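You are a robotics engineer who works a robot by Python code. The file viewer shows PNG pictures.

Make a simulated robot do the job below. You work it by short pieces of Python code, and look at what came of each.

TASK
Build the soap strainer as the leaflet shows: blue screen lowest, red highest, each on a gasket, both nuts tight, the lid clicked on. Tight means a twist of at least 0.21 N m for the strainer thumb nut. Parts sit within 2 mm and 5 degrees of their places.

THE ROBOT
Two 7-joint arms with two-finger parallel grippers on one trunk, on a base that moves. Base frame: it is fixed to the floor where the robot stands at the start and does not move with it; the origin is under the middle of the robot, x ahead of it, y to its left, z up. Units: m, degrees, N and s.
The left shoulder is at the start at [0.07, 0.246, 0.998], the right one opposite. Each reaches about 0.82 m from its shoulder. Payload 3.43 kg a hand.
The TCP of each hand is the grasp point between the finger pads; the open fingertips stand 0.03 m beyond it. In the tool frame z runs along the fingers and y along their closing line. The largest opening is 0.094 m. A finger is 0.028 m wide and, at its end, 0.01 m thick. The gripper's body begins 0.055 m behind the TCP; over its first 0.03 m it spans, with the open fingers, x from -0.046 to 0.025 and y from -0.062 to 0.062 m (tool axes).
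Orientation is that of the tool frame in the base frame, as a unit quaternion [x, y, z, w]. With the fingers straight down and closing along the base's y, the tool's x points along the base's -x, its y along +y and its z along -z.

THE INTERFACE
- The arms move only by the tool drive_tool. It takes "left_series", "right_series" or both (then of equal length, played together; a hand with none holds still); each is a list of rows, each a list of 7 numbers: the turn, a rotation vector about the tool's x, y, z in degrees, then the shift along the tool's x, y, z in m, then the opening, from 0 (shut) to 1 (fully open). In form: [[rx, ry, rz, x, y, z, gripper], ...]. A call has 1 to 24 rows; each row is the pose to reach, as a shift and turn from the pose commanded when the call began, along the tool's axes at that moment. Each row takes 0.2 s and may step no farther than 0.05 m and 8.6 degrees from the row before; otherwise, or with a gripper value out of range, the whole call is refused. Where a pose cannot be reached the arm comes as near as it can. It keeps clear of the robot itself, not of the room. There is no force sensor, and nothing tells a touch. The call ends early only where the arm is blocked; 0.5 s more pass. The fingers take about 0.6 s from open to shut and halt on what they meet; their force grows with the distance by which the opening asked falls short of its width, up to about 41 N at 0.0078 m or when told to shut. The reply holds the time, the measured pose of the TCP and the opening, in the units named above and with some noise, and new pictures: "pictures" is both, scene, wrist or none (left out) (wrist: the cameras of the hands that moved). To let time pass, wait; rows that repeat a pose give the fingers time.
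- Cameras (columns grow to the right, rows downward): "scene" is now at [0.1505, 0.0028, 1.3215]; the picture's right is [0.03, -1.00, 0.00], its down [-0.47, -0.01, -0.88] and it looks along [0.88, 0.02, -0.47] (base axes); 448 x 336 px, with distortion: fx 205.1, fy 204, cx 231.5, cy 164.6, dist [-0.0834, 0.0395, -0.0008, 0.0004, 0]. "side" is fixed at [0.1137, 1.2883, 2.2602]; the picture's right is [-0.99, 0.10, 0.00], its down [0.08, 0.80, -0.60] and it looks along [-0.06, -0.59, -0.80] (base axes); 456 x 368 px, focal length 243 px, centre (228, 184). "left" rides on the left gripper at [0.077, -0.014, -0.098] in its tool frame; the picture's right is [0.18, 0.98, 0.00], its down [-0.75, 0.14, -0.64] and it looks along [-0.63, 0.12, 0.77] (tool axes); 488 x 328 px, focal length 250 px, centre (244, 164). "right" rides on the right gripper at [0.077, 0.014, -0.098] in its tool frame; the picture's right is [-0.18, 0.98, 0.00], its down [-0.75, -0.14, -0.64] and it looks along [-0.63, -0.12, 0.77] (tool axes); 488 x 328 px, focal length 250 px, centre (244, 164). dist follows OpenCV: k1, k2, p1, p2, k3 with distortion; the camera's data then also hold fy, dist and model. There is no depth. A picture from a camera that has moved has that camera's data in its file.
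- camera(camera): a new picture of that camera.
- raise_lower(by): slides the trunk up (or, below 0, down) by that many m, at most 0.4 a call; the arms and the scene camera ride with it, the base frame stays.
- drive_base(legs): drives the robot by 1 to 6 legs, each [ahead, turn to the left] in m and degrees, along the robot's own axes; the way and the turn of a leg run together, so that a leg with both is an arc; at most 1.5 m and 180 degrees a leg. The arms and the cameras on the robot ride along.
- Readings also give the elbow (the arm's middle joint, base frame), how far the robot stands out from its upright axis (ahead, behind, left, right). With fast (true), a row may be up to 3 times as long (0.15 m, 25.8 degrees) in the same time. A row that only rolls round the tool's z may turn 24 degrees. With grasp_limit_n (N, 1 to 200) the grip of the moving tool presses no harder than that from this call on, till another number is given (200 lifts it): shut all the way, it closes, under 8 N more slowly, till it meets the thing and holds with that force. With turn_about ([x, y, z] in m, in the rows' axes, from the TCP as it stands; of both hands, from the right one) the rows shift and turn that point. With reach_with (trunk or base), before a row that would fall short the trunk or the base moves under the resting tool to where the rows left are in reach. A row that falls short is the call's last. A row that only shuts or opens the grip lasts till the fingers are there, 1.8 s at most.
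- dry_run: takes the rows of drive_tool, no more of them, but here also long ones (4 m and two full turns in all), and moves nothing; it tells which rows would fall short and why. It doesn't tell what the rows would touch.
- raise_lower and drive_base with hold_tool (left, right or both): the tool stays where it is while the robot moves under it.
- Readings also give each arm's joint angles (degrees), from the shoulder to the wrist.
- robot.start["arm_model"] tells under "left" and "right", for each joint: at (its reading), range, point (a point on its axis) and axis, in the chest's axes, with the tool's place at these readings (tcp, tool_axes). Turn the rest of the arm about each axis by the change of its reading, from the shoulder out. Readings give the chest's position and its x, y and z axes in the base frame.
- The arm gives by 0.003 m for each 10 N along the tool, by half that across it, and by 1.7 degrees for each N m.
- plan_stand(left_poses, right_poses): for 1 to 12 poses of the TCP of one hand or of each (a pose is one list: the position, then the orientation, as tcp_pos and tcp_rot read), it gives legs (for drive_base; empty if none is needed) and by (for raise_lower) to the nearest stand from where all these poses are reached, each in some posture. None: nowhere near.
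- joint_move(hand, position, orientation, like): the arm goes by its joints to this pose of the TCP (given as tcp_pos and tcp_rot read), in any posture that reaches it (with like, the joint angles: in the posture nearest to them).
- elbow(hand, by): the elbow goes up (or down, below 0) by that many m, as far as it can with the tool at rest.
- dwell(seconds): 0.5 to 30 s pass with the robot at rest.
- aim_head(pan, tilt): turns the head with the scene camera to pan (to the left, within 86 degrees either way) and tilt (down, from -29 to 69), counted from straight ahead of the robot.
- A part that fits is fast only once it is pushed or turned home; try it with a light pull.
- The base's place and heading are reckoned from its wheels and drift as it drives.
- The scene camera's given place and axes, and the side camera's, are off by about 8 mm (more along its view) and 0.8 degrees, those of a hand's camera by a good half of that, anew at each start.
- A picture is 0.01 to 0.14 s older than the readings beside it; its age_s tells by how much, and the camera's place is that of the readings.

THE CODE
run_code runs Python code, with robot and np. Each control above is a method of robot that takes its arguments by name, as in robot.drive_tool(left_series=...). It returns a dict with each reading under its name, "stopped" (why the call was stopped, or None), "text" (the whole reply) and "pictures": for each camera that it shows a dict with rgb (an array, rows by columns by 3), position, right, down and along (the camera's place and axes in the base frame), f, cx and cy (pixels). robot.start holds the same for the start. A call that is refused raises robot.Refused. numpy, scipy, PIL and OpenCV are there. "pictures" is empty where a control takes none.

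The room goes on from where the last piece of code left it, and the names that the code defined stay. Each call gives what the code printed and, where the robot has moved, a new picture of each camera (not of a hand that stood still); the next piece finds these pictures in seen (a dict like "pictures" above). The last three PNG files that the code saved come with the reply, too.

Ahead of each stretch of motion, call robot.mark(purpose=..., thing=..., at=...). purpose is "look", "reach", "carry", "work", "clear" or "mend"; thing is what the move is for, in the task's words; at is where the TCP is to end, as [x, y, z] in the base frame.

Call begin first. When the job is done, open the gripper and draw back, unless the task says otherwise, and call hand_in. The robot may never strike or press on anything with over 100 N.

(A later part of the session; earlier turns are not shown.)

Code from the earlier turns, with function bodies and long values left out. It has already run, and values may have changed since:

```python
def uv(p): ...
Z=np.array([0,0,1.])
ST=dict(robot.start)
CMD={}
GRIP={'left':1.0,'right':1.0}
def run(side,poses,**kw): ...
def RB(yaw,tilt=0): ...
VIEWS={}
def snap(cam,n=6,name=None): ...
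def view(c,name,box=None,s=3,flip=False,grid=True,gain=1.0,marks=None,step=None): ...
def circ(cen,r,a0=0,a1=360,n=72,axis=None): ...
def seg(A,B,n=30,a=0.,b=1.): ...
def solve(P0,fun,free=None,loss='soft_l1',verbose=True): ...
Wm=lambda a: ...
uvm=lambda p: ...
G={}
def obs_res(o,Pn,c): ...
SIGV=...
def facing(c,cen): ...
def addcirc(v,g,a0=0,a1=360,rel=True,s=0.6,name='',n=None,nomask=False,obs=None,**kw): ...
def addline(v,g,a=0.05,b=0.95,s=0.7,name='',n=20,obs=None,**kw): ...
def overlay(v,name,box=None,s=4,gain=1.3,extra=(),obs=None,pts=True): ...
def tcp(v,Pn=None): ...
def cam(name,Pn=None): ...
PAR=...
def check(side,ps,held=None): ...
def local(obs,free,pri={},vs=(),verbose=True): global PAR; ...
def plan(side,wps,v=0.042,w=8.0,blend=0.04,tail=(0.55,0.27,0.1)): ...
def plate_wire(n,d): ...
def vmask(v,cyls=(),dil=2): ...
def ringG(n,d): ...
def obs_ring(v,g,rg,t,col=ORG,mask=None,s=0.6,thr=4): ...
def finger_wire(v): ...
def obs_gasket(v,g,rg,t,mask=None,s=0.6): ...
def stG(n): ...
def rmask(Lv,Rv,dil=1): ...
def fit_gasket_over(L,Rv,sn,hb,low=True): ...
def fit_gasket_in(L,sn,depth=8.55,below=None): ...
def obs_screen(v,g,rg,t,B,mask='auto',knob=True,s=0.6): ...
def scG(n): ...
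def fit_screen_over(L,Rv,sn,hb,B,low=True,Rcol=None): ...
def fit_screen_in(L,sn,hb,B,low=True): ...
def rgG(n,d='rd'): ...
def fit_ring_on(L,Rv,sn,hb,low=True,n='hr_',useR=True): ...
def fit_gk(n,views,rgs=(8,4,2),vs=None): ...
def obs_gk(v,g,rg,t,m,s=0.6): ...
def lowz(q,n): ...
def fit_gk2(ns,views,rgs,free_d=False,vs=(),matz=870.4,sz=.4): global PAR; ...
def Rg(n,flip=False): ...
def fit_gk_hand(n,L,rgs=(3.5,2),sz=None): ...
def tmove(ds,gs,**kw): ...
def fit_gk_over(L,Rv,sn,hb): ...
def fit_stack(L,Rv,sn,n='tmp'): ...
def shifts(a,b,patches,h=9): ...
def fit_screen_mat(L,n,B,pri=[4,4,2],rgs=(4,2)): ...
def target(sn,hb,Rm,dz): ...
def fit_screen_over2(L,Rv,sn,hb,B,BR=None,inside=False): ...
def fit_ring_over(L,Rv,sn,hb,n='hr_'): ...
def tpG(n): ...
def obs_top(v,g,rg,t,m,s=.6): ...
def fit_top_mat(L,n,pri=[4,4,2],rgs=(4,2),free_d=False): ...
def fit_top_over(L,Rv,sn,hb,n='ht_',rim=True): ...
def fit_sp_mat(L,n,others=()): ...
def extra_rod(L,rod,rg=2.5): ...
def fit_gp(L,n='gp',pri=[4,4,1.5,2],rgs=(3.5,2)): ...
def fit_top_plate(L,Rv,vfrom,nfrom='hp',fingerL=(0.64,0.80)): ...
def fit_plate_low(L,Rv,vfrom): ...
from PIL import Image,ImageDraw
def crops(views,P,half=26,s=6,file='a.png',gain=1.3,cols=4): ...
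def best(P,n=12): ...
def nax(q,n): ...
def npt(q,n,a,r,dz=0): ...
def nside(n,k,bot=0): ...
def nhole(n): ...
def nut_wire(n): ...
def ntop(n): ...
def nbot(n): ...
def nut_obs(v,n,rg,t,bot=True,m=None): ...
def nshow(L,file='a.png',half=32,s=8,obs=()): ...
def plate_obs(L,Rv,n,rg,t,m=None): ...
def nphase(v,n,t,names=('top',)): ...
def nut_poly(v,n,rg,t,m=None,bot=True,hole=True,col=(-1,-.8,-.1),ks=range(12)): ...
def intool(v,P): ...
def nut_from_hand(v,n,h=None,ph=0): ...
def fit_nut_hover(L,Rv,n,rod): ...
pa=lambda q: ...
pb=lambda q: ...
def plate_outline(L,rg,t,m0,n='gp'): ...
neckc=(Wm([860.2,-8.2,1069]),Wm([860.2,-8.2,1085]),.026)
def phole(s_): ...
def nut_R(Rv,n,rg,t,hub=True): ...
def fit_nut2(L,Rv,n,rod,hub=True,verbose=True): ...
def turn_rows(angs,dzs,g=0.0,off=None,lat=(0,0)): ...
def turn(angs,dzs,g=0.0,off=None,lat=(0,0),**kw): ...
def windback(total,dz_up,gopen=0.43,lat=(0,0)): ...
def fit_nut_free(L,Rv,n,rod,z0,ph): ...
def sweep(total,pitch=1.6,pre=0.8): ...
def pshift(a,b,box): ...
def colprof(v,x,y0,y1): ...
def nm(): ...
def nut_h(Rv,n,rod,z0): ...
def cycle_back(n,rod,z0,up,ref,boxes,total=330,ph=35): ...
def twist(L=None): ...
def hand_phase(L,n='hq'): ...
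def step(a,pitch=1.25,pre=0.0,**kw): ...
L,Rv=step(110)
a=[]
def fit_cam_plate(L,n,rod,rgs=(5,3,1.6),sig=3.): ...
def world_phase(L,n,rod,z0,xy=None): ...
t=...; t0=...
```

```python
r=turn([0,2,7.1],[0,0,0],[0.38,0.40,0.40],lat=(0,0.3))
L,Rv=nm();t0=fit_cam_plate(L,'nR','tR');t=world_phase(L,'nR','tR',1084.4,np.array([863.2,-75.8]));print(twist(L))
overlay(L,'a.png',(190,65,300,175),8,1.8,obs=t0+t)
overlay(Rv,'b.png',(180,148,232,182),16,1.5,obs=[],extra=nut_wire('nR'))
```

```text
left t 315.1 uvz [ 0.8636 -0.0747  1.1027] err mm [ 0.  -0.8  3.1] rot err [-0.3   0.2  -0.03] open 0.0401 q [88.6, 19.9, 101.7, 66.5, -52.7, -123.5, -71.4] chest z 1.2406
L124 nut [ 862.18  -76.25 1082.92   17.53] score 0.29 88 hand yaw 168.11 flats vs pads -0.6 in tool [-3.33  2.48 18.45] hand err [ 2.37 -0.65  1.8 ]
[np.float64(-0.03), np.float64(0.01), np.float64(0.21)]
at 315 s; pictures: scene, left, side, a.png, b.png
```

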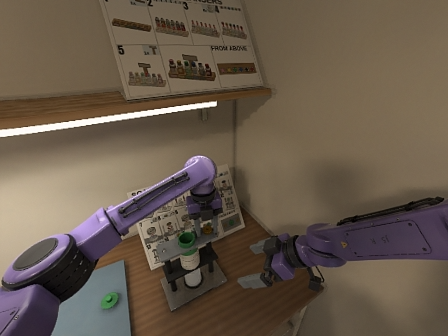

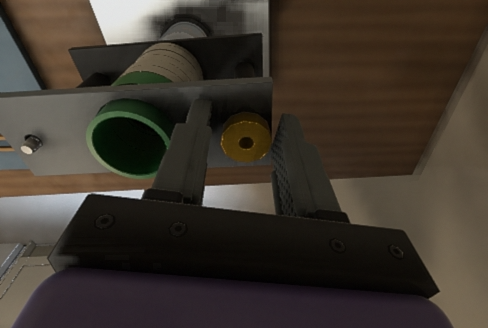

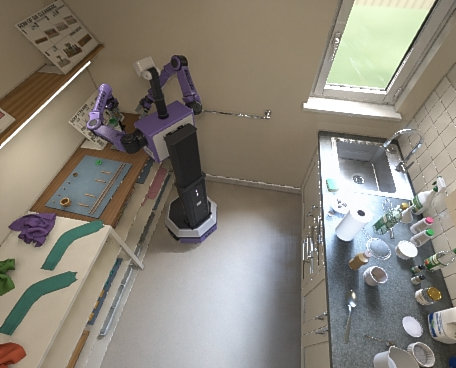

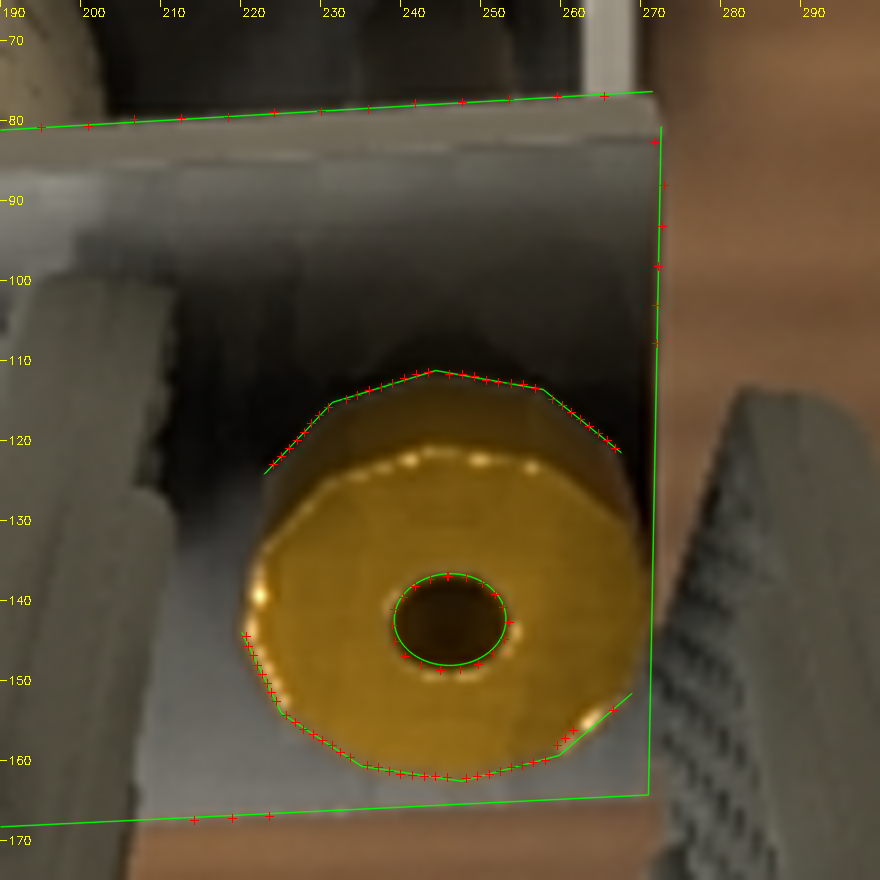

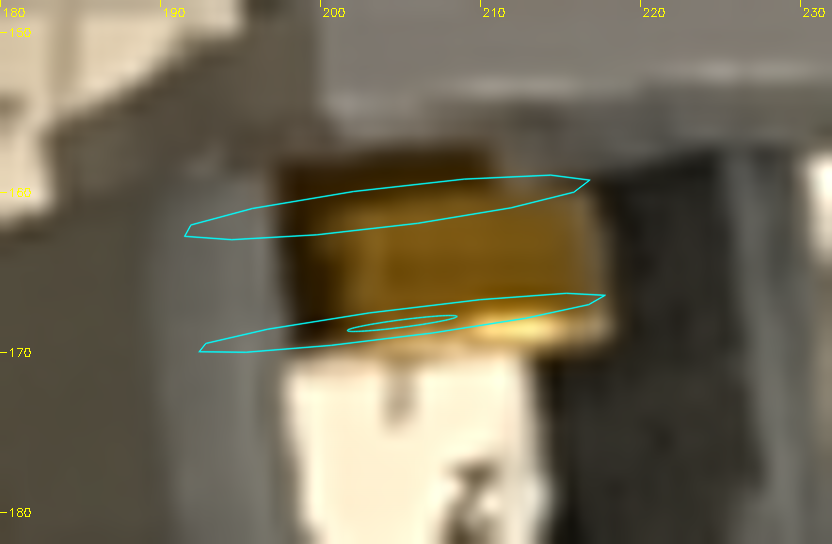

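```python
r=tmove([(0,2.0,0),(0,2.0,0)],[0.34,0.0],grasp_limit_n=30)
hn=np.array([-3.3,0.3,18.5]);OFF=np.array([-1.1,0])
L,Rv=nm();t0=fit_cam_plate(L,'nR','tR');t=world_phase(L,'nR','tR',1084.4,np.array([863.2,-75.8]));print('twist',twist(L),ST['left_joint angles'])
r=turn([0.6,1.2],[0,0],off=OFF)
L,Rv=nm();t0=fit_cam_plate(L,'nR','tR');t=world_phase(L,'nR','tR',1084.4,np.array([863.2,-75.8]));print('twist',twist(L),ST['left_joint angles'])
overlay(L,'a.png',(190,65,300,175),8,1.8,obs=t0+t)
```

```text
left t 316.6 uvz [ 0.863  -0.0767  1.1023] err mm [-0.2 -1.   2.7] rot err [-0.19  0.17 -0.03] open 0.0282 q [87.1, 19.3, 103.5, 66.3, -53.8, -124.6, -70.7] chest z 1.2432
L125 nut [ 862.4   -76.13 1083.59   19.66] score 0.2 72 hand yaw 168.08 flats vs pads 1.6 in tool [-2.33  0.26 18.22] hand err [ 1.59 -0.55  2.23]
twist [np.float64(-0.03), np.float64(0.02), np.float64(0.18)] [87.1, 19.3, 103.5, 66.3, -53.8, -124.6, -70.7]
left t 317.3 uvz [ 0.863  -0.0768  1.1023] err mm [-0.1 -1.   2.7] rot err [-0.05  0.25  0.8 ] open 0.0282 q [87.1, 19.3, 103.4, 66.1, -53.7, -124.7, -71.2] chest z 1.2432
L126 nut [ 862.46  -76.13 1083.66   20.07] score 0.22 71 hand yaw 167.73 flats vs pads 2.3 in tool [-2.33  0.24 18.19] hand err [ 1.67 -0.58  2.27]
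twist [np.float64(0.8), np.float64(0.84), np.float64(1.03)] [87.1, 19.3, 103.4, 66.1, -53.7, -124.7, -71.2]
at 317 s; pictures: scene, left, side, a.png
```

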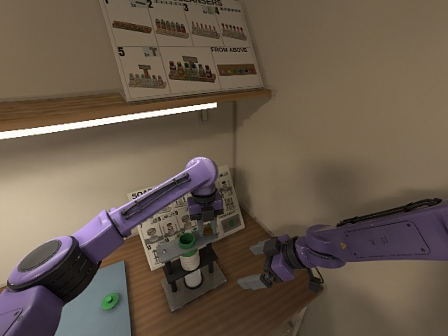

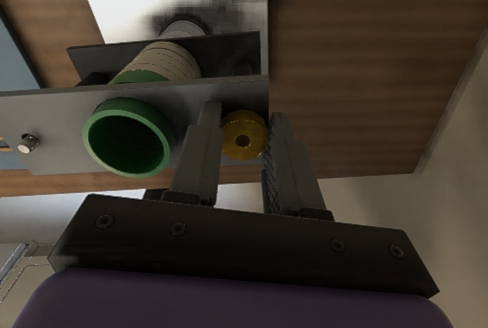

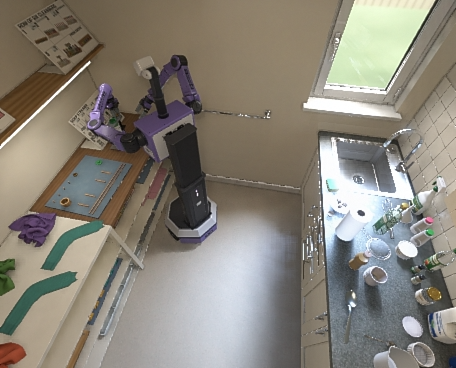

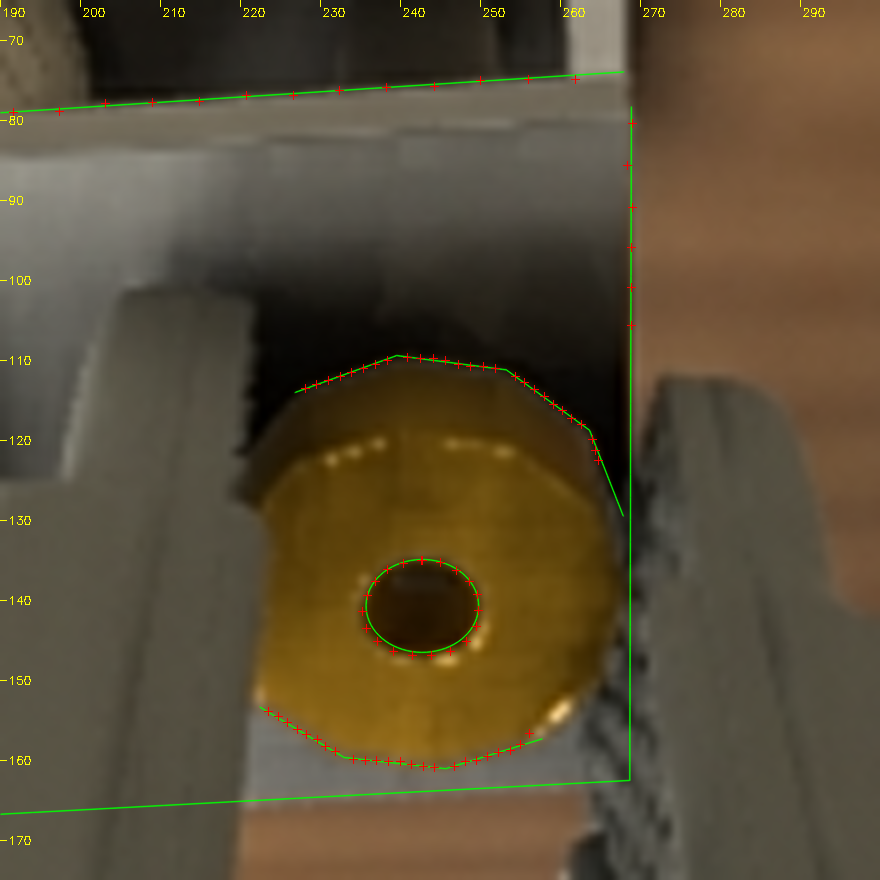

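```python
p0,Rc=CMD['left']
def RBw(y): return RB(y)
hov=Wm([1016.7-1.4+1.0,400.4+1.4+2.0,935])
y0=-193.3
ps=[(p0,Rc,0.40),(p0,Rc,0.45)]
GRIP['left']=0.45
ps+=plan('left',[(p0+Z*0.036,RB(y0+6),0.47),(Wm([935,110,1140]),RB(-130),0.52),(Wm([1008,388,1005]),RB(-55),0.55),(hov,RB(-45.5),0.55)],blend=[0.012,0.06,0.05],w=8.3)
GRIP['left']=0.0
check('left',ps)
print([ (uvm(p).round(0).tolist()) for p,_,_ in ps[:10]])
```

```text
elbow low [ 713.  511. 1222.] elbow end [ 713.  511. 1222.] q end [ 80.  76.  83.  69. -61. -87.   5.] rods (np.float64(14.3), 0, 'R', 5)
23 rows; every row is in reach
[[863.0, -76.0, 1100.0], [863.0, -76.0, 1100.0], [863.0, -76.0, 1123.0], [871.0, -56.0, 1136.0], [881.0, -29.0, 1137.0], [891.0, -3.0, 1137.0], [902.0, 24.0, 1138.0], [912.0, 51.0, 1139.0], [922.0, 78.0, 1138.0], [931.0, 104.0, 1134.0]]
at 317 s; pictures: scene, side
```

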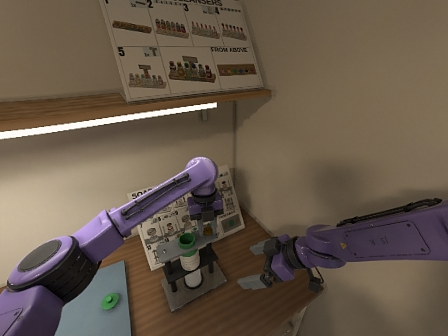

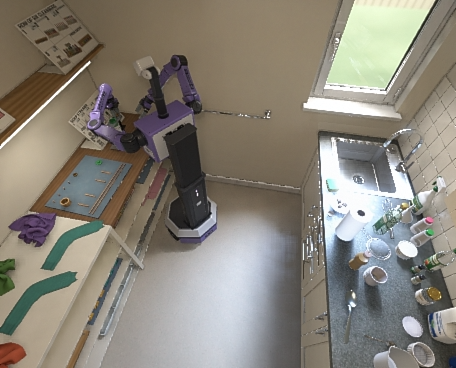

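```python
robot.mark(purpose='clear',thing='first brass thumb nut',at=list(map(float,p0+Z*0.03)))
r=run('left',[(p0,Rc,0.40),(p0+Z*0.001,Rc,0.45),(p0+Z*0.012,RB(y0+1),0.45),(p0+Z*0.026,RB(y0+5),0.46)])
ps=plan('left',[(p0+Wm([6,16,38]),RB(y0+14),0.47),(Wm([935,110,1140]),RB(-130),0.52),(Wm([1008,388,1005]),RB(-55),0.55),(hov,RB(-45.5),0.55)],blend=[0.012,0.06,0.05],w=8.3)
robot.mark(purpose='reach',thing='second brass thumb nut',at=list(map(float,hov-Z*0.032)))
r=run('left',ps)
L,Rv=nm();print(L)
for rg in(3,2.,1.3):
    t=[];nut_poly(L,'n2',rg,t)
    local(t,['n2'],{'n2':([1016.7,400.4,886.2,14.4],[.5,.5,.3,2])},vs=[L],verbose=rg<2)
print(intool(L,npt(PAR,'n2',0,0)),uvm(tcp(L)[0]-CMD['left'][0]))
overlay(L,'a.png',(200,70,300,150),8,1.3,obs=t)
view(VIEWS[Rv],'b.png',(180,145,232,180),18,gain=1.5)
```

```text
left t 318.8 uvz [ 0.8629 -0.0758  1.1285] err mm [-0.2 -0.   2.9] rot err [-0.36 -0.04  0.19] open 0.0424 q [91.0, 19.3, 101.7, 65.7, -49.9, -126.0, -65.9] chest z 1.2432
left t 324.2 uvz [1.0171 0.401  0.9372] err mm [ 0.8 -2.8  2.2] rot err [-0.16 -0.04  0.03] open 0.0506 q [84.0, 76.1, 78.1, 70.3, -60.1, -86.5, 5.1] chest z 1.2395
L127
n 83 rms 0.39 med 0.19
  n2 [1017.04  400.5   886.29   15.32] +- [0.52 0.43 0.31 1.73]
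  dL127 [-0.34 -0.47  0.09  0.03 -0.03 -0.  ] +- [0.47 0.5  0.49 0.09 0.09 0.09]
[-1.6383 -0.3109 51.6839] [-0.2272 -1.8291  2.9739]
at 324 s; pictures: scene, left, side, a.png, b.png
```

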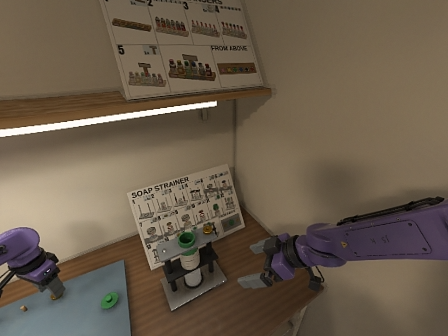

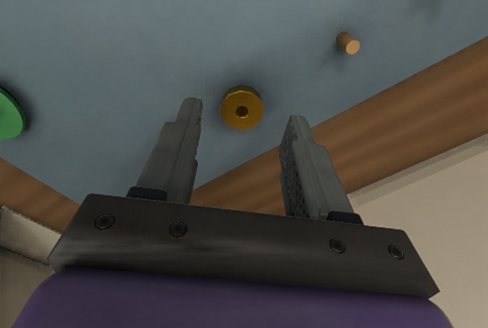

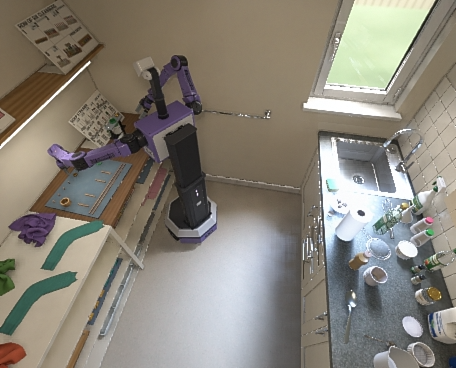

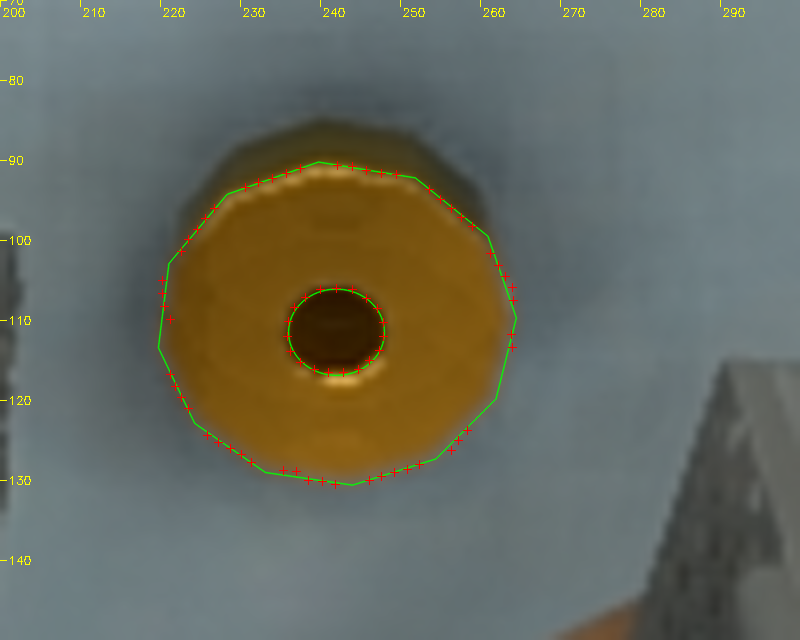

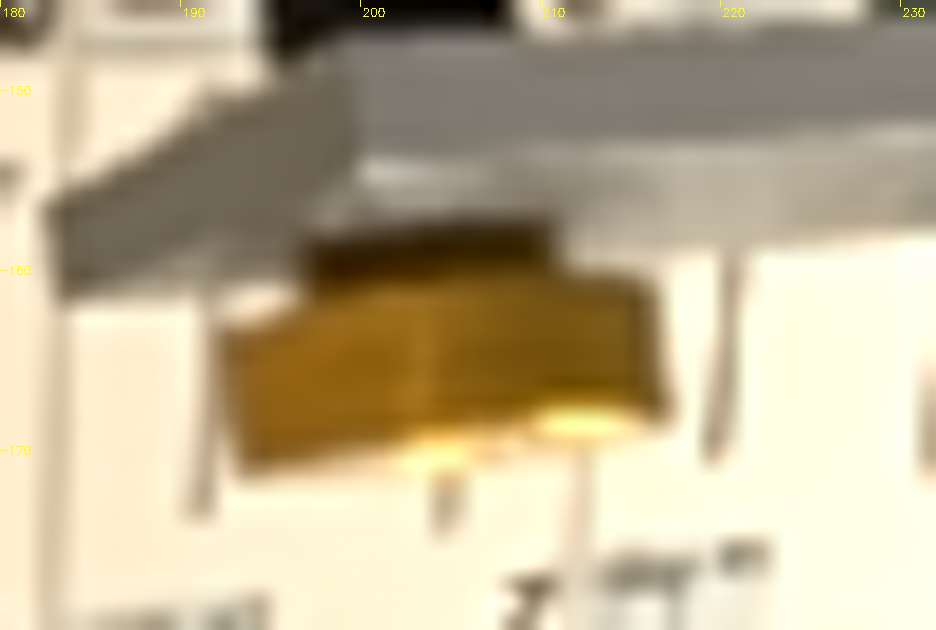

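```python
d=np.array([0.0,-1.3,33.1])
r=tmove([d*[0.7,0.7,0.3],d*[1,1,0.68],d*[1,1,0.92],d,d],[0.52,0.48,0.45,0.42,0.0],grasp_limit_n=20)
L,Rv=nm()
for rg in(2.5,1.3):
    t=[];nut_poly(L,'n2',rg,t,m=lambda px:(px[:,0]>226)&(px[:,0]<261))
    local(t,['n2'],{'n2':(PAR['n2'],[2,2,.3,5])},vs=[L],verbose=rg<2)
hn=intool(L,npt(PAR,'n2',0,0));print(hn)
nshow([(L,'n2')],half=45,s=8,obs=t)
p0,Rc=CMD['left'];tL=PAR['tL']
for y in(44.5,54.5):
    ps=plan('left',[(p0+Z*0.05,RB(-42),0.0),(Wm([900,150,1128]),RB(y-12),0.0),(Wm([tL[0]+4,tL[1]+14,1132]),RB(y),0.0),(Wm([tL[0],tL[1],1116]),RB(y),0.0)],blend=[0.04,0.06,0.012])
    print(y);check('left',ps,15)
```

```text
left t 326.3 uvz [1.0156 0.4    0.9044] err mm [ 0.2 -2.9  2.5] rot err [-0.1   0.06  0.13] open 0.0286 q [81.1, 73.7, 76.0, 67.6, -60.4, -80.6, 2.3] chest z 1.2395
n 58 rms 0.15 med 0.09
  n2 [1016.41  400.09  886.32   14.39] +- [0.63 0.6  0.29 2.64]
  dL128 [ 0.01 -0.03  0.04  0.    0.    0.  ] +- [0.53 0.5  0.5  0.09 0.09 0.09]
[-1.5518  0.1825 18.824 ]
44.5
elbow low [ 715.  509. 1221.] elbow end [ 764.  382. 1312.] q end [ 111.   46.   73.   96.  -42. -106.  157.] rods (np.float64(12.4), 15, 'L', 5)
16 rows; every row is in reach
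54.5
elbow low [ 715.  509. 1221.] elbow end [ 764.  382. 1313.] q end [ 112.   46.   73.   96.  -42. -106.  167.] rods (np.float64(12.4), 16, 'L', 5)
17 rows; every row is in reach
at 326 s; pictures: scene, left, side, a.png
```

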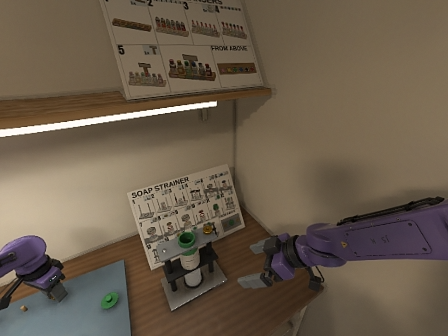

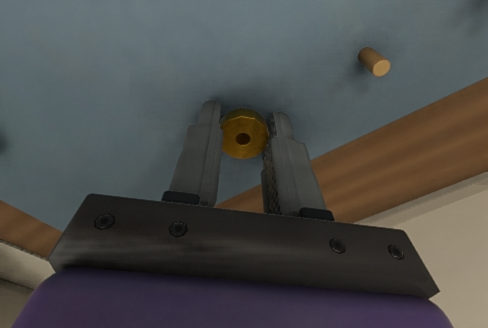

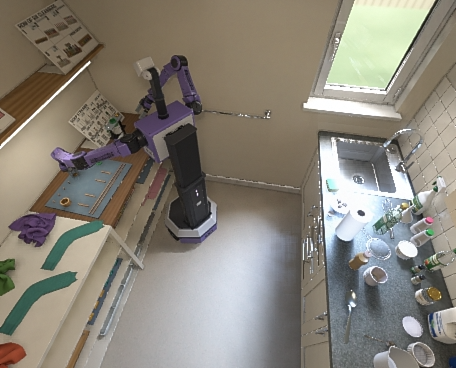

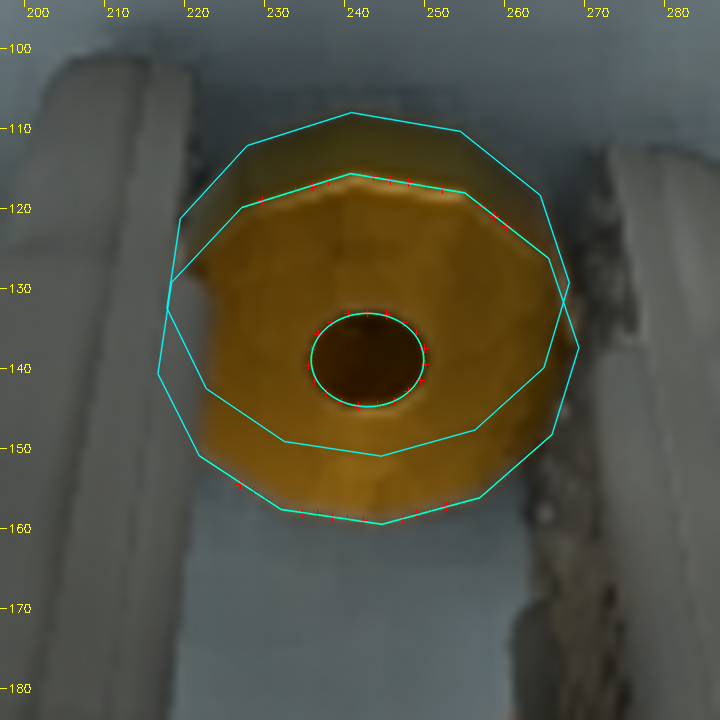

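```python
y=44.5
ps=plan('left',[(p0+Z*0.05,RB(-42),0.0),(Wm([900,150,1128]),RB(y-12),0.0),(Wm([tL[0]+4,tL[1]+14,1132]),RB(y),0.0),(Wm([856.7,59.95,1116.7]),RB(y),0.0)],blend=[0.04,0.06,0.012])
robot.mark(purpose='carry',thing='second brass thumb nut',at=list(map(float,Wm([856.7,60,1104]))))
r=run('left',ps)
L,Rv=nm()
t,off=fit_nut2(L,Rv,'hn','tL',hub=True)
ex=[circ(Wm(PAR[k]),.003) for k in('tL',)]+[circ(*phole(1)(PAR))]+nut_wire('hn')
overlay(Rv,'a.png',(262,135,322,190),16,1.1,obs=t,extra=ex)
overlay(L,'b.png',(60,0,330,190),4,1.5,obs=t,extra=ex)
```

```text
left t 330.7 uvz [0.8566 0.0572 1.119 ] err mm [-0.1 -2.7  2.3] rot err [-0.2  -0.17  0.34] open 0.0286 q [108.8, 46.8, 77.2, 96.1, -42.3, -109.0, 159.3] chest z 1.2397
n 74 rms 0.65 med 0.32
  hn [ 857.49   59.46 1101.35   44.76   -0.08   -0.11] +- [0.32 0.36 0.09 1.   0.2  0.19]
  dL129 [ 0.32  1.46  1.37 -0.1   0.08 -0.24] +- [0.53 0.69 0.41 0.21 0.18 0.18]
L129 line e-10 (20, np.float64(0.11), np.float64(0.62)) | L129 line e10 (11, np.float64(-0.0), np.float64(0.21)) | L129 line e01 (1, np.float64(-1.13), np.float64(0.0)) | R129 sil hub (4, np.float64(-0.2), np.float64(0.06)) | R129 sil hub (4, np.float64(0.08), np.float64(0.03)) | R129 circ hubB (10, np.float64(-0.15), np.float64(0.1)) | R129 circ ntop (12, np.float64(-0.06), np.float64(0.08)) | 
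hub bottom - tip [ 0.42 -0.01  7.79] over plate 17.49 hand err [-0.17 -1.81  3.37]
at 331 s; pictures: scene, left, side, a.png, b.png
```

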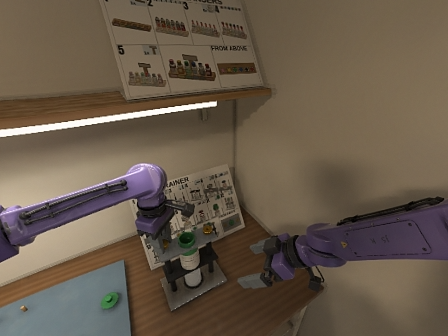

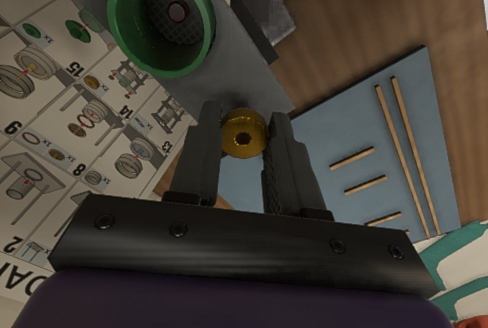

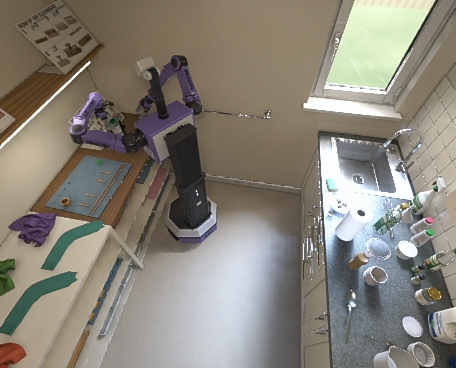

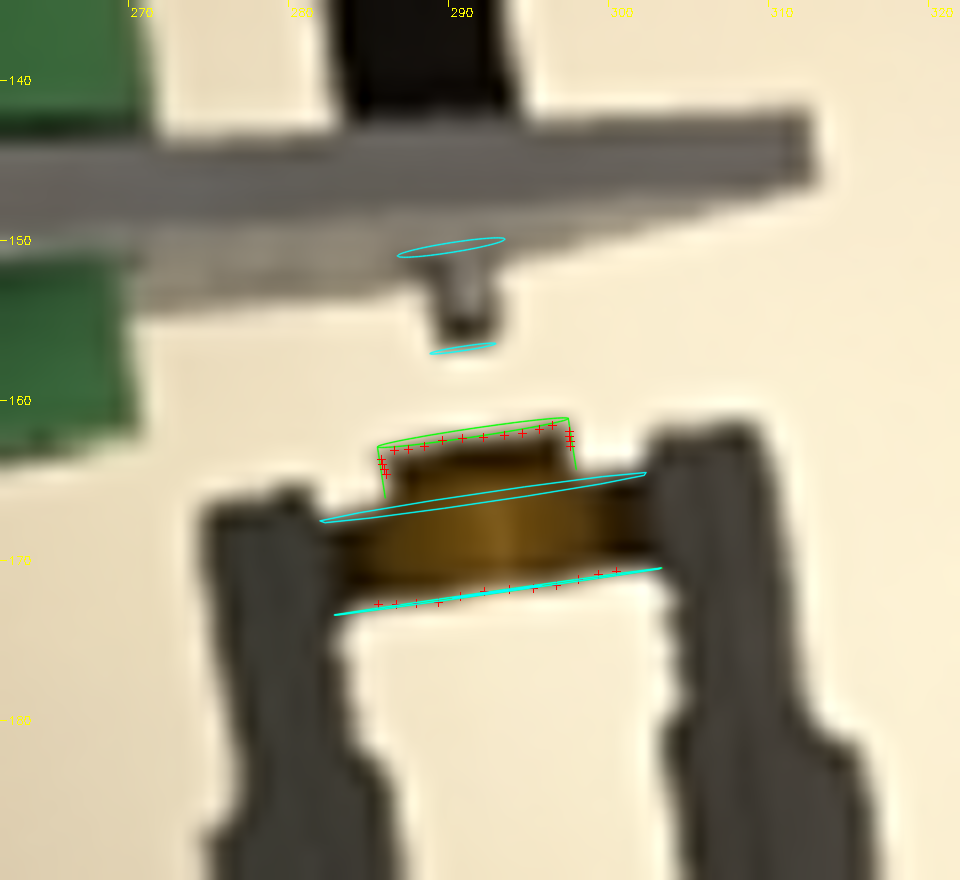

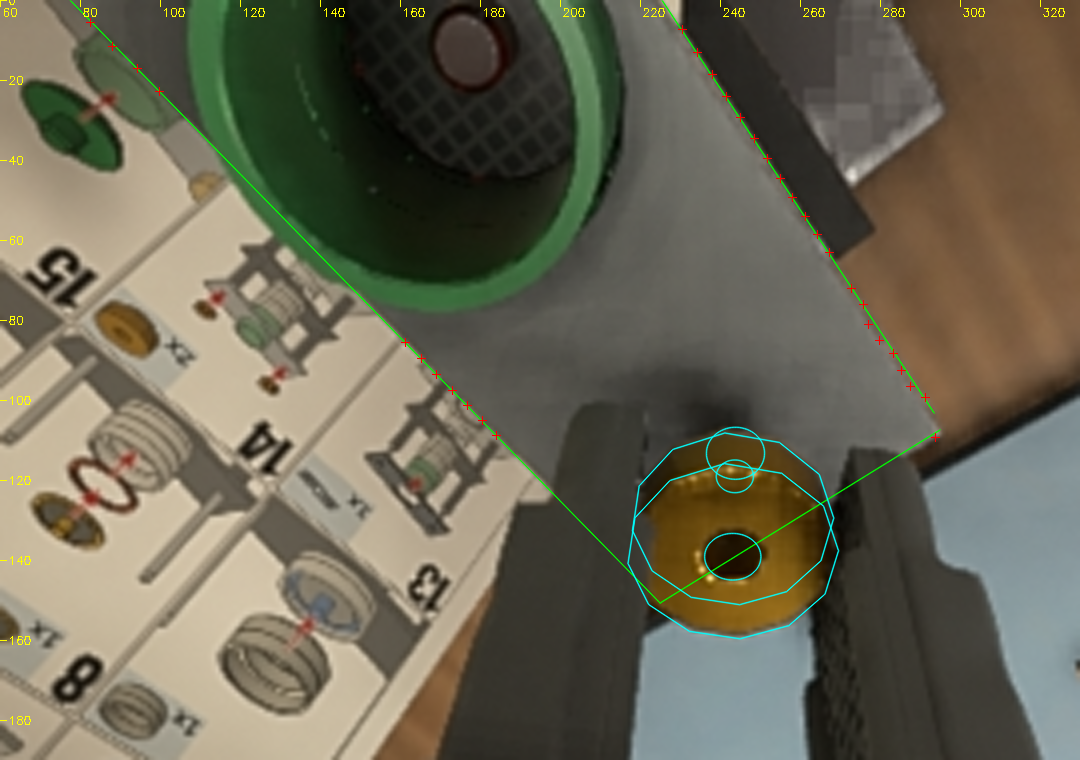

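```python
p0,Rc=CMD['left']
r=run('left',[(p0+Wm(d),Rc,0.0) for d in ([-0.5,-0.4,-4],[-0.7,-0.5,-8],[-0.7,-0.5,-11.5],[-0.7,-0.5,-14.3])])
L,Rv=nm()
t,off=fit_nut2(L,Rv,'hn','tL',hub=False)
ex=[circ(Wm(PAR[k]),.003) for k in('tL',)]+[circ(npt(PAR,'hn',0,0,-14.8),.0087)]
overlay(Rv,'a.png',(262,135,322,180),16,1.1,obs=t,extra=ex)
print(ST['left joints allow a turn about the tool\'s z of'])
for tot in(330,345,360):
    angs,dzs=sweep(tot,1.25,0);rows,c,_=turn_rows(angs,dzs,off=(0.6,0));print(tot,robot.dry_run(left_series=rows)['text'])
```

```text
left t 331.8 uvz [0.8553 0.0593 1.1079] err mm [-0.7 -0.1  5.5] rot err [-0.08 -0.14  0.34] open 0.0286 q [107.9, 46.9, 76.6, 96.5, -43.9, -107.3, 158.7] chest z 1.2396
n 58 rms 0.35 med 0.22
  hn [ 856.96   58.72 1090.43   44.67   -0.11   -0.13] +- [0.26 0.49 0.18 1.   0.2  0.2 ]
  dL130 [-1.35  0.03  0.13 -0.    0.01 -0.07] +- [0.55 0.49 0.43 0.16 0.16 0.13]
L130 line e-10 (21, np.float64(-0.02), np.float64(0.26)) | L130 line e10 (11, np.float64(0.06), np.float64(0.16)) | L130 line e01 (2, np.float64(-0.08), np.float64(0.09)) | R130 circ ntop (12, np.float64(0.03), np.float64(0.18)) | 
hub bottom - tip [-0.11 -0.75 -3.13] over plate 6.57 hand err [-0.07 -1.91  6.69]
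[360.0, -80.0]
330 every row is in reach
345 every row is in reach
360 every row is in reach
at 332 s; pictures: scene, left, side, a.png
```

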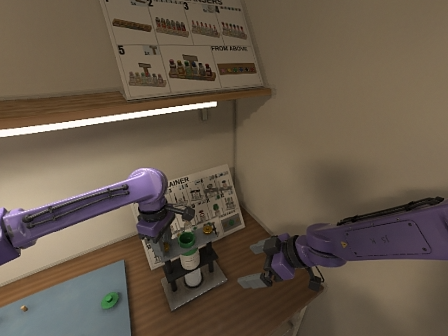

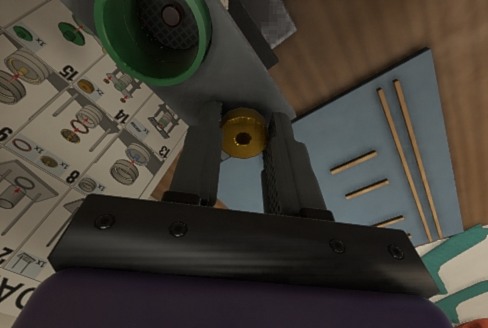

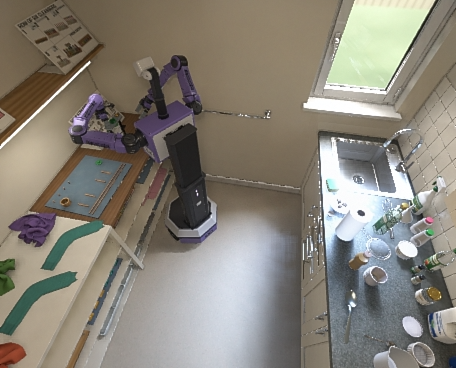

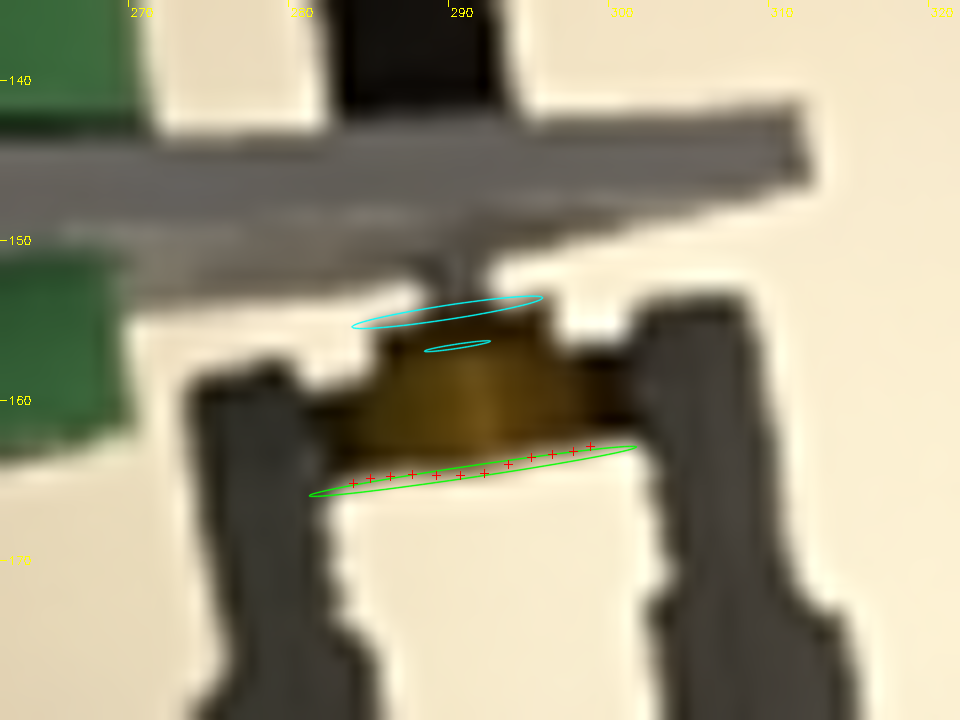

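```python
robot.mark(purpose='work',thing='second brass thumb nut',at=list(map(float,Wm([856,59.5,1099.5]))))
angs,dzs=sweep(330,1.25,0.0)
r=turn(angs,dzs,off=(0.6,0));TOT=330
L,Rv=nm();hn_=hn.copy();print('twist',twist(L),'phase',hand_phase(L))
t,off=fit_nut2(L,Rv,'hn','tL',hub=False,verbose=False)
overlay(Rv,'a.png',(262,135,322,180),14,1.1,obs=t);overlay(L,'c.png',(200,80,300,170),6,1.8,obs=[],extra=nut_wire('hq'))
```

```text
left t 335.6 uvz [0.8556 0.0578 1.1066] err mm [-0.1 -1.9  5.3] rot err [-0.25 -0.27  0.19] open 0.0286 q [72.3, 43.3, 121.2, 97.0, -46.4, -141.4, -150.4] chest z 1.2442
twist [np.float64(0.19), np.float64(0.22), np.float64(0.14)] phase (np.float64(-0.4), np.float64(1.11), 55)

hub bottom - tip [ 0.06 -1.66 -5.13] over plate 4.56 hand err [ 1.   -3.25  6.38]
at 336 s; pictures: scene, left, side, a.png, c.png
```

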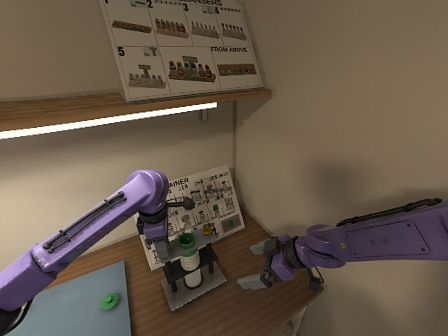

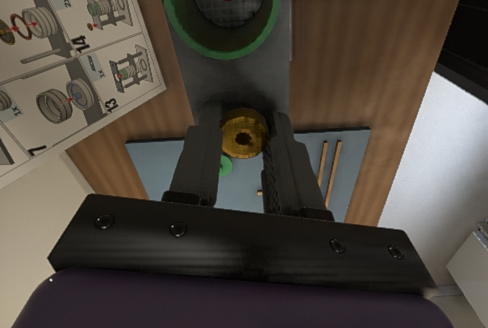

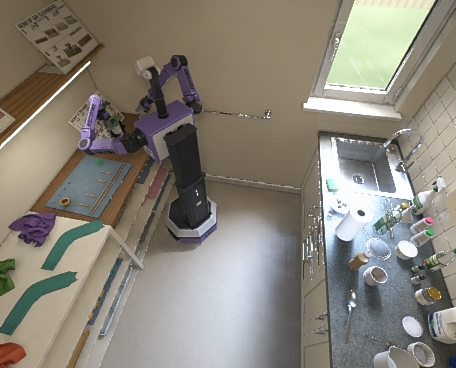

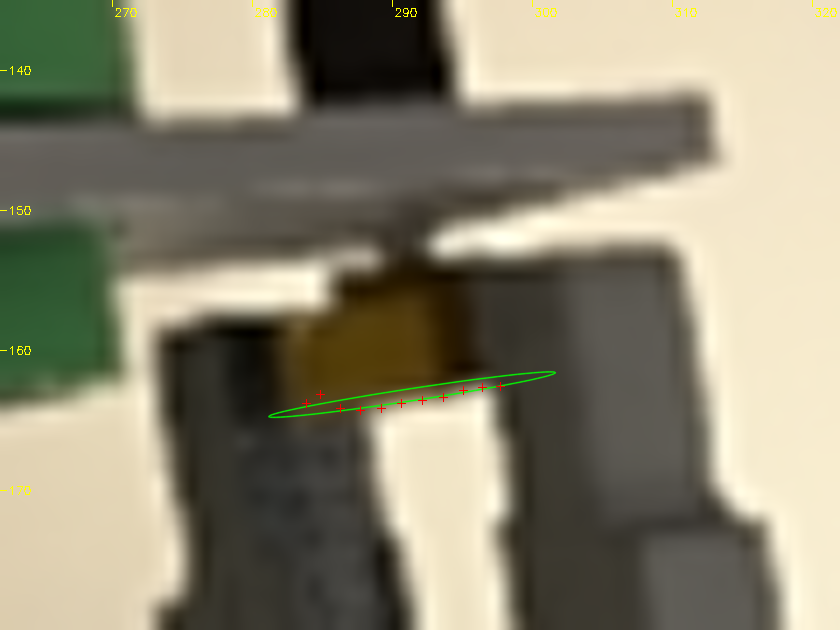

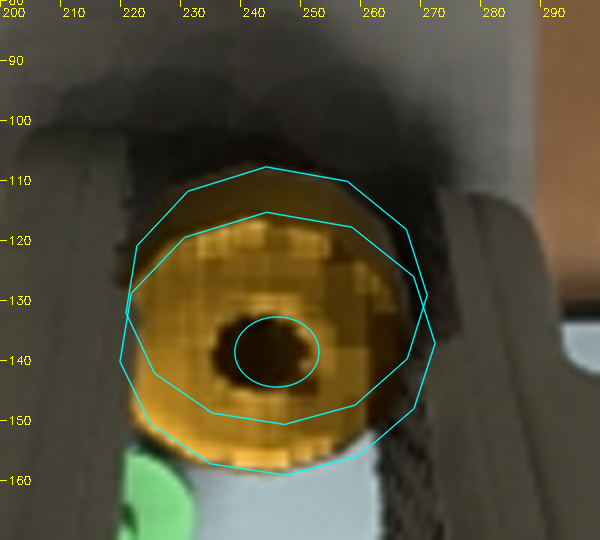

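```python
def windback(total,dz_up,gopen=0.43,lat=(0,0),off=(0,0)):
    n=int(np.ceil((total-12)/23.7));a=np.r_[0,0,4,np.linspace(4,total-8,n+1)[1:],total]
    dz=np.r_[-0.6*dz_up,np.full(len(a)-1,-dz_up)]
    return turn(list(-a),list(dz),gopen,lat=lat,off=off)
BXL=((296,138,316,149),(296,152,305,166))
r=windback(330,2.8,off=(0.6,0))
L,Rv=nm();PAR['nL']=np.r_[PAR['tL'][:2],1088.4,44.5];t=fit_nut_free(L,Rv,'nL','tL',1088.4,44.5);it=intool(L,npt(PAR,'nL',0,0));RL0=Rv
overlay(Rv,'a.png',(262,135,322,180),14,1.1,obs=t);overlay(L,'c.png',(200,80,300,170),6,1.8,obs=t)
e=it[:2]-[-2.0,0.3]
if np.abs(e).max()<2 and abs((PAR['nL'][3]-44.5+15)%30-15)<3:
    r=tmove([(0.7*e[0],0.7*e[1],0)],[0.0],grasp_limit_n=20);hn=np.array([-2.0,0.3,it[2]])
    angs,dzs=sweep(330,1.25,0.5);r=turn(angs,dzs,off=(0,0));TOT+=330
    L,Rv=nm();print('twist',twist(L),'phase',hand_phase(L))
    view(VIEWS[Rv],'b.png',(262,135,322,180),14,gain=1.1)
```

```text
left t 339.6 uvz [0.8554 0.0573 1.1065] err mm [-0.6 -2.2  2.4] rot err [-0.22 -0.05 -0.13] open 0.0406 q [122.5, 42.5, 57.2, 96.8, -39.5, -93.8, 149.6] chest z 1.2408
n 124 rms 0.46 med 0.23
  nL [ 857.21   59.33 1088.23   45.1 ] +- [0.18 0.42 0.21 2.71]
  dL132 [-0.41  1.52  0.4  -0.02  0.01 -0.12] +- [0.34 0.39 0.39 0.09 0.08 0.12]
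L132 line e-10 (21, np.float64(0.01), np.float64(0.24)) | L132 line e10 (11, np.float64(-0.04), np.float64(0.2)) | L132 line e01 (1, np.float64(0.29), np.float64(0.0)) | R132 circ ntop (12, np.float64(0.03), np.float64(0.13)) | L132 circ hole (20, np.float64(-0.46), np.float64(0.25)) | 
in tool [-2.39  0.67 19.38] over plate 4.37 hand err [-0.09 -2.2   3.57]
left t 340.5 uvz [0.8555 0.058  1.1063] err mm [-0.5 -1.8  2.2] rot err [-0.22 -0.05  0.09] open 0.0287 q [122.7, 42.8, 57.1, 97.1, -39.6, -93.7, 149.6] chest z 1.2408
left t 344.4 uvz [0.8573 0.0588 1.1057] err mm [ 1.3 -1.   3.3] rot err [0.1  0.05 0.19] open 0.0284 q [73.2, 43.4, 119.9, 96.6, -46.3, -140.5, -151.1] chest z 1.242
twist [np.float64(0.19), np.float64(0.12), np.float64(0.09)] phase (np.float64(-0.2), np.float64(0.96), 55)
at 344 s; pictures: scene, side, a.png, c.png, b.png
```

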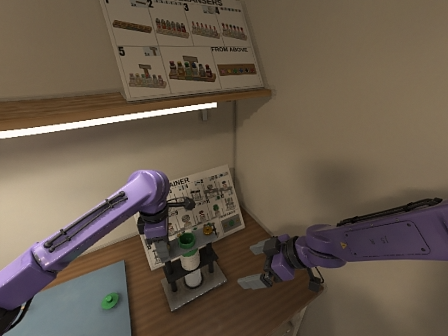

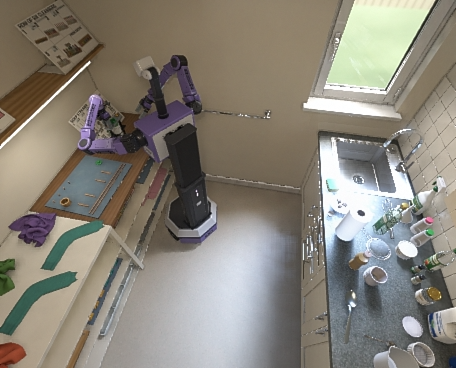

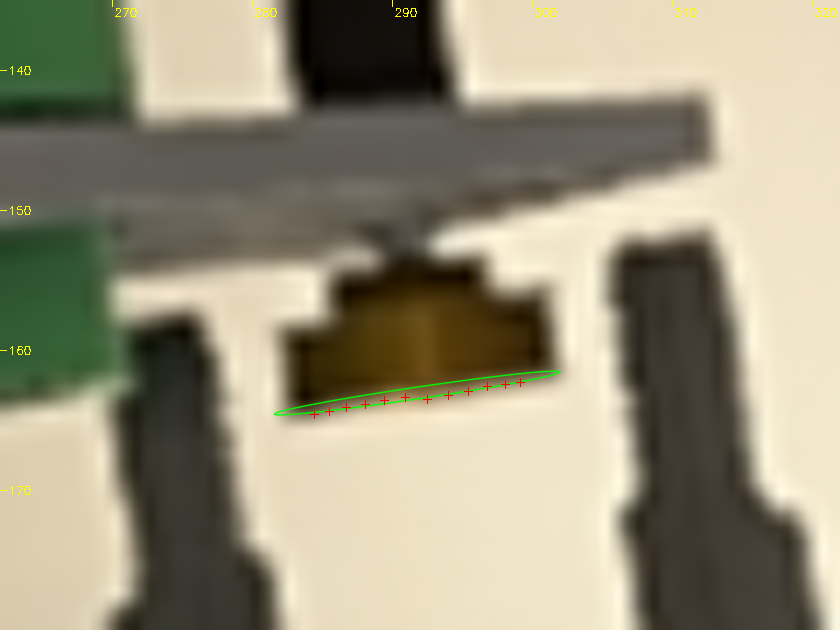

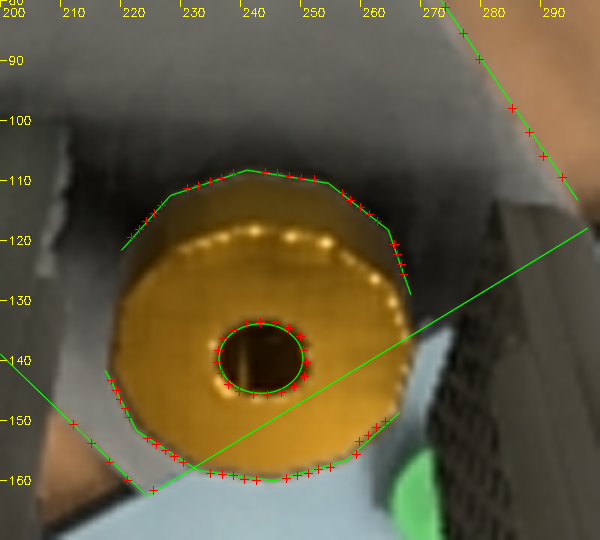

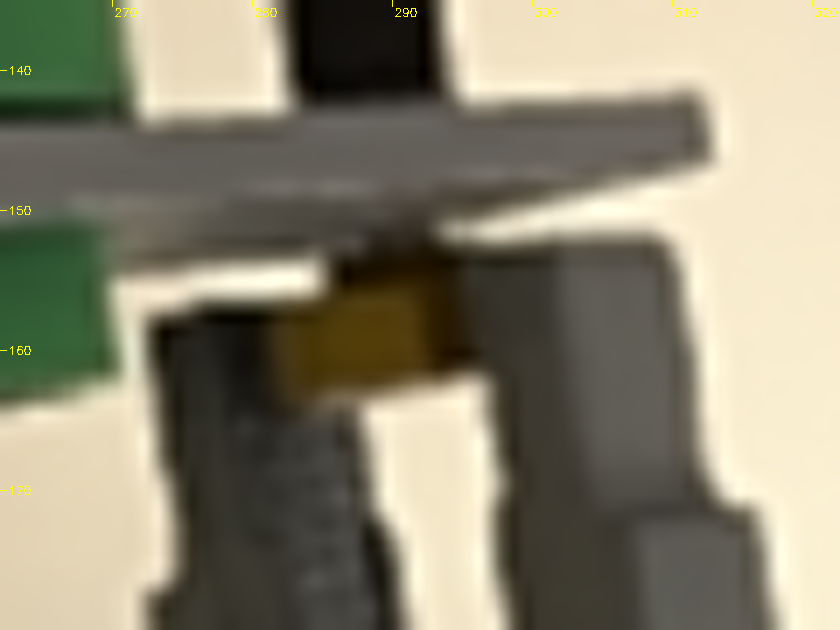

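```python
def cyc(z0,a=330):
    global TOT,hn
    r=windback(330,0.5)
    L,Rv=nm();t=fit_nut_free(L,Rv,'nL','tL',z0,44.5);it=intool(L,npt(PAR,'nL',0,0));print([pshift(RL0,Rv,b) for b in BXL])
    overlay(Rv,'a.png',(262,135,322,180),12,1.1,obs=t)
    e=it[:2]-[-2.0,0.3]
    if np.abs(e).max()<2 and abs((PAR['nL'][3]-44.5+15)%30-15)<3:
        r=tmove([(0.5*e[0],0.5*e[1],0)],[0.0],grasp_limit_n=20);hn=np.array([-2.0,0.3,it[2]])
        angs,dzs=sweep(a,1.25,0.5);r=turn(angs,dzs,off=(0,0));TOT+=a
        L,Rv=nm();print('total',TOT,'twist',twist(L),'phase',hand_phase(L))
        view(VIEWS[Rv],'b.png',(262,135,322,180),12,gain=1.1)
    else: print('not gripped')
cyc(1087.1)
```

```text
left t 348.7 uvz [0.8556 0.0569 1.1054] err mm [-0.4 -2.9  2.5] rot err [-0.2  -0.17 -0.02] open 0.0406 q [122.2, 42.6, 57.2, 96.7, -39.8, -93.6, 149.5] chest z 1.2427
n 112 rms 0.65 med 0.37
  nL [ 856.77   59.61 1087.05   45.95] +- [0.22 0.42 0.21 2.81]
  dL134 [-0.32  1.34 -0.23 -0.02 -0.01 -0.08] +- [0.35 0.38 0.47 0.09 0.09 0.11]
L134 line e-10 (8, np.float64(0.46), np.float64(0.91)) | L134 line e10 (14, np.float64(-0.2), np.float64(0.53)) | L134 line e01 (1, np.float64(0.3), np.float64(0.0)) | R134 circ ntop (12, np.float64(0.06), np.float64(0.13)) | L134 circ hole (18, np.float64(-0.38), np.float64(0.26)) | 
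in tool [-2.74  1.1  19.98] over plate 3.18 hand err [-0.5  -2.88  4.12]
[(array([0.12, 0.01], dtype=float32), 0.999), (array([-0.03, -0.67], dtype=float32), 0.994)]
left t 349.4 uvz [0.8555 0.0577 1.1053] err mm [-0.5 -2.7  2.4] rot err [-0.11 -0.03 -0.02] open 0.0284 q [122.3, 42.6, 57.1, 96.9, -39.7, -93.6, 149.6] chest z 1.2427
left t 353.3 uvz [0.8549 0.059  1.1044] err mm [-1.1 -1.4  3.1] rot err [-0.1  -0.05  0.03] open 0.0285 q [73.8, 43.9, 118.8, 96.7, -47.1, -138.7, -152.3] chest z 1.2433
total 990 twist [np.float64(0.03), np.float64(0.24), np.float64(0.04)] phase (np.float64(-0.6), np.float64(0.87), 55)
at 353 s; pictures: scene, side, a.png, b.png
```

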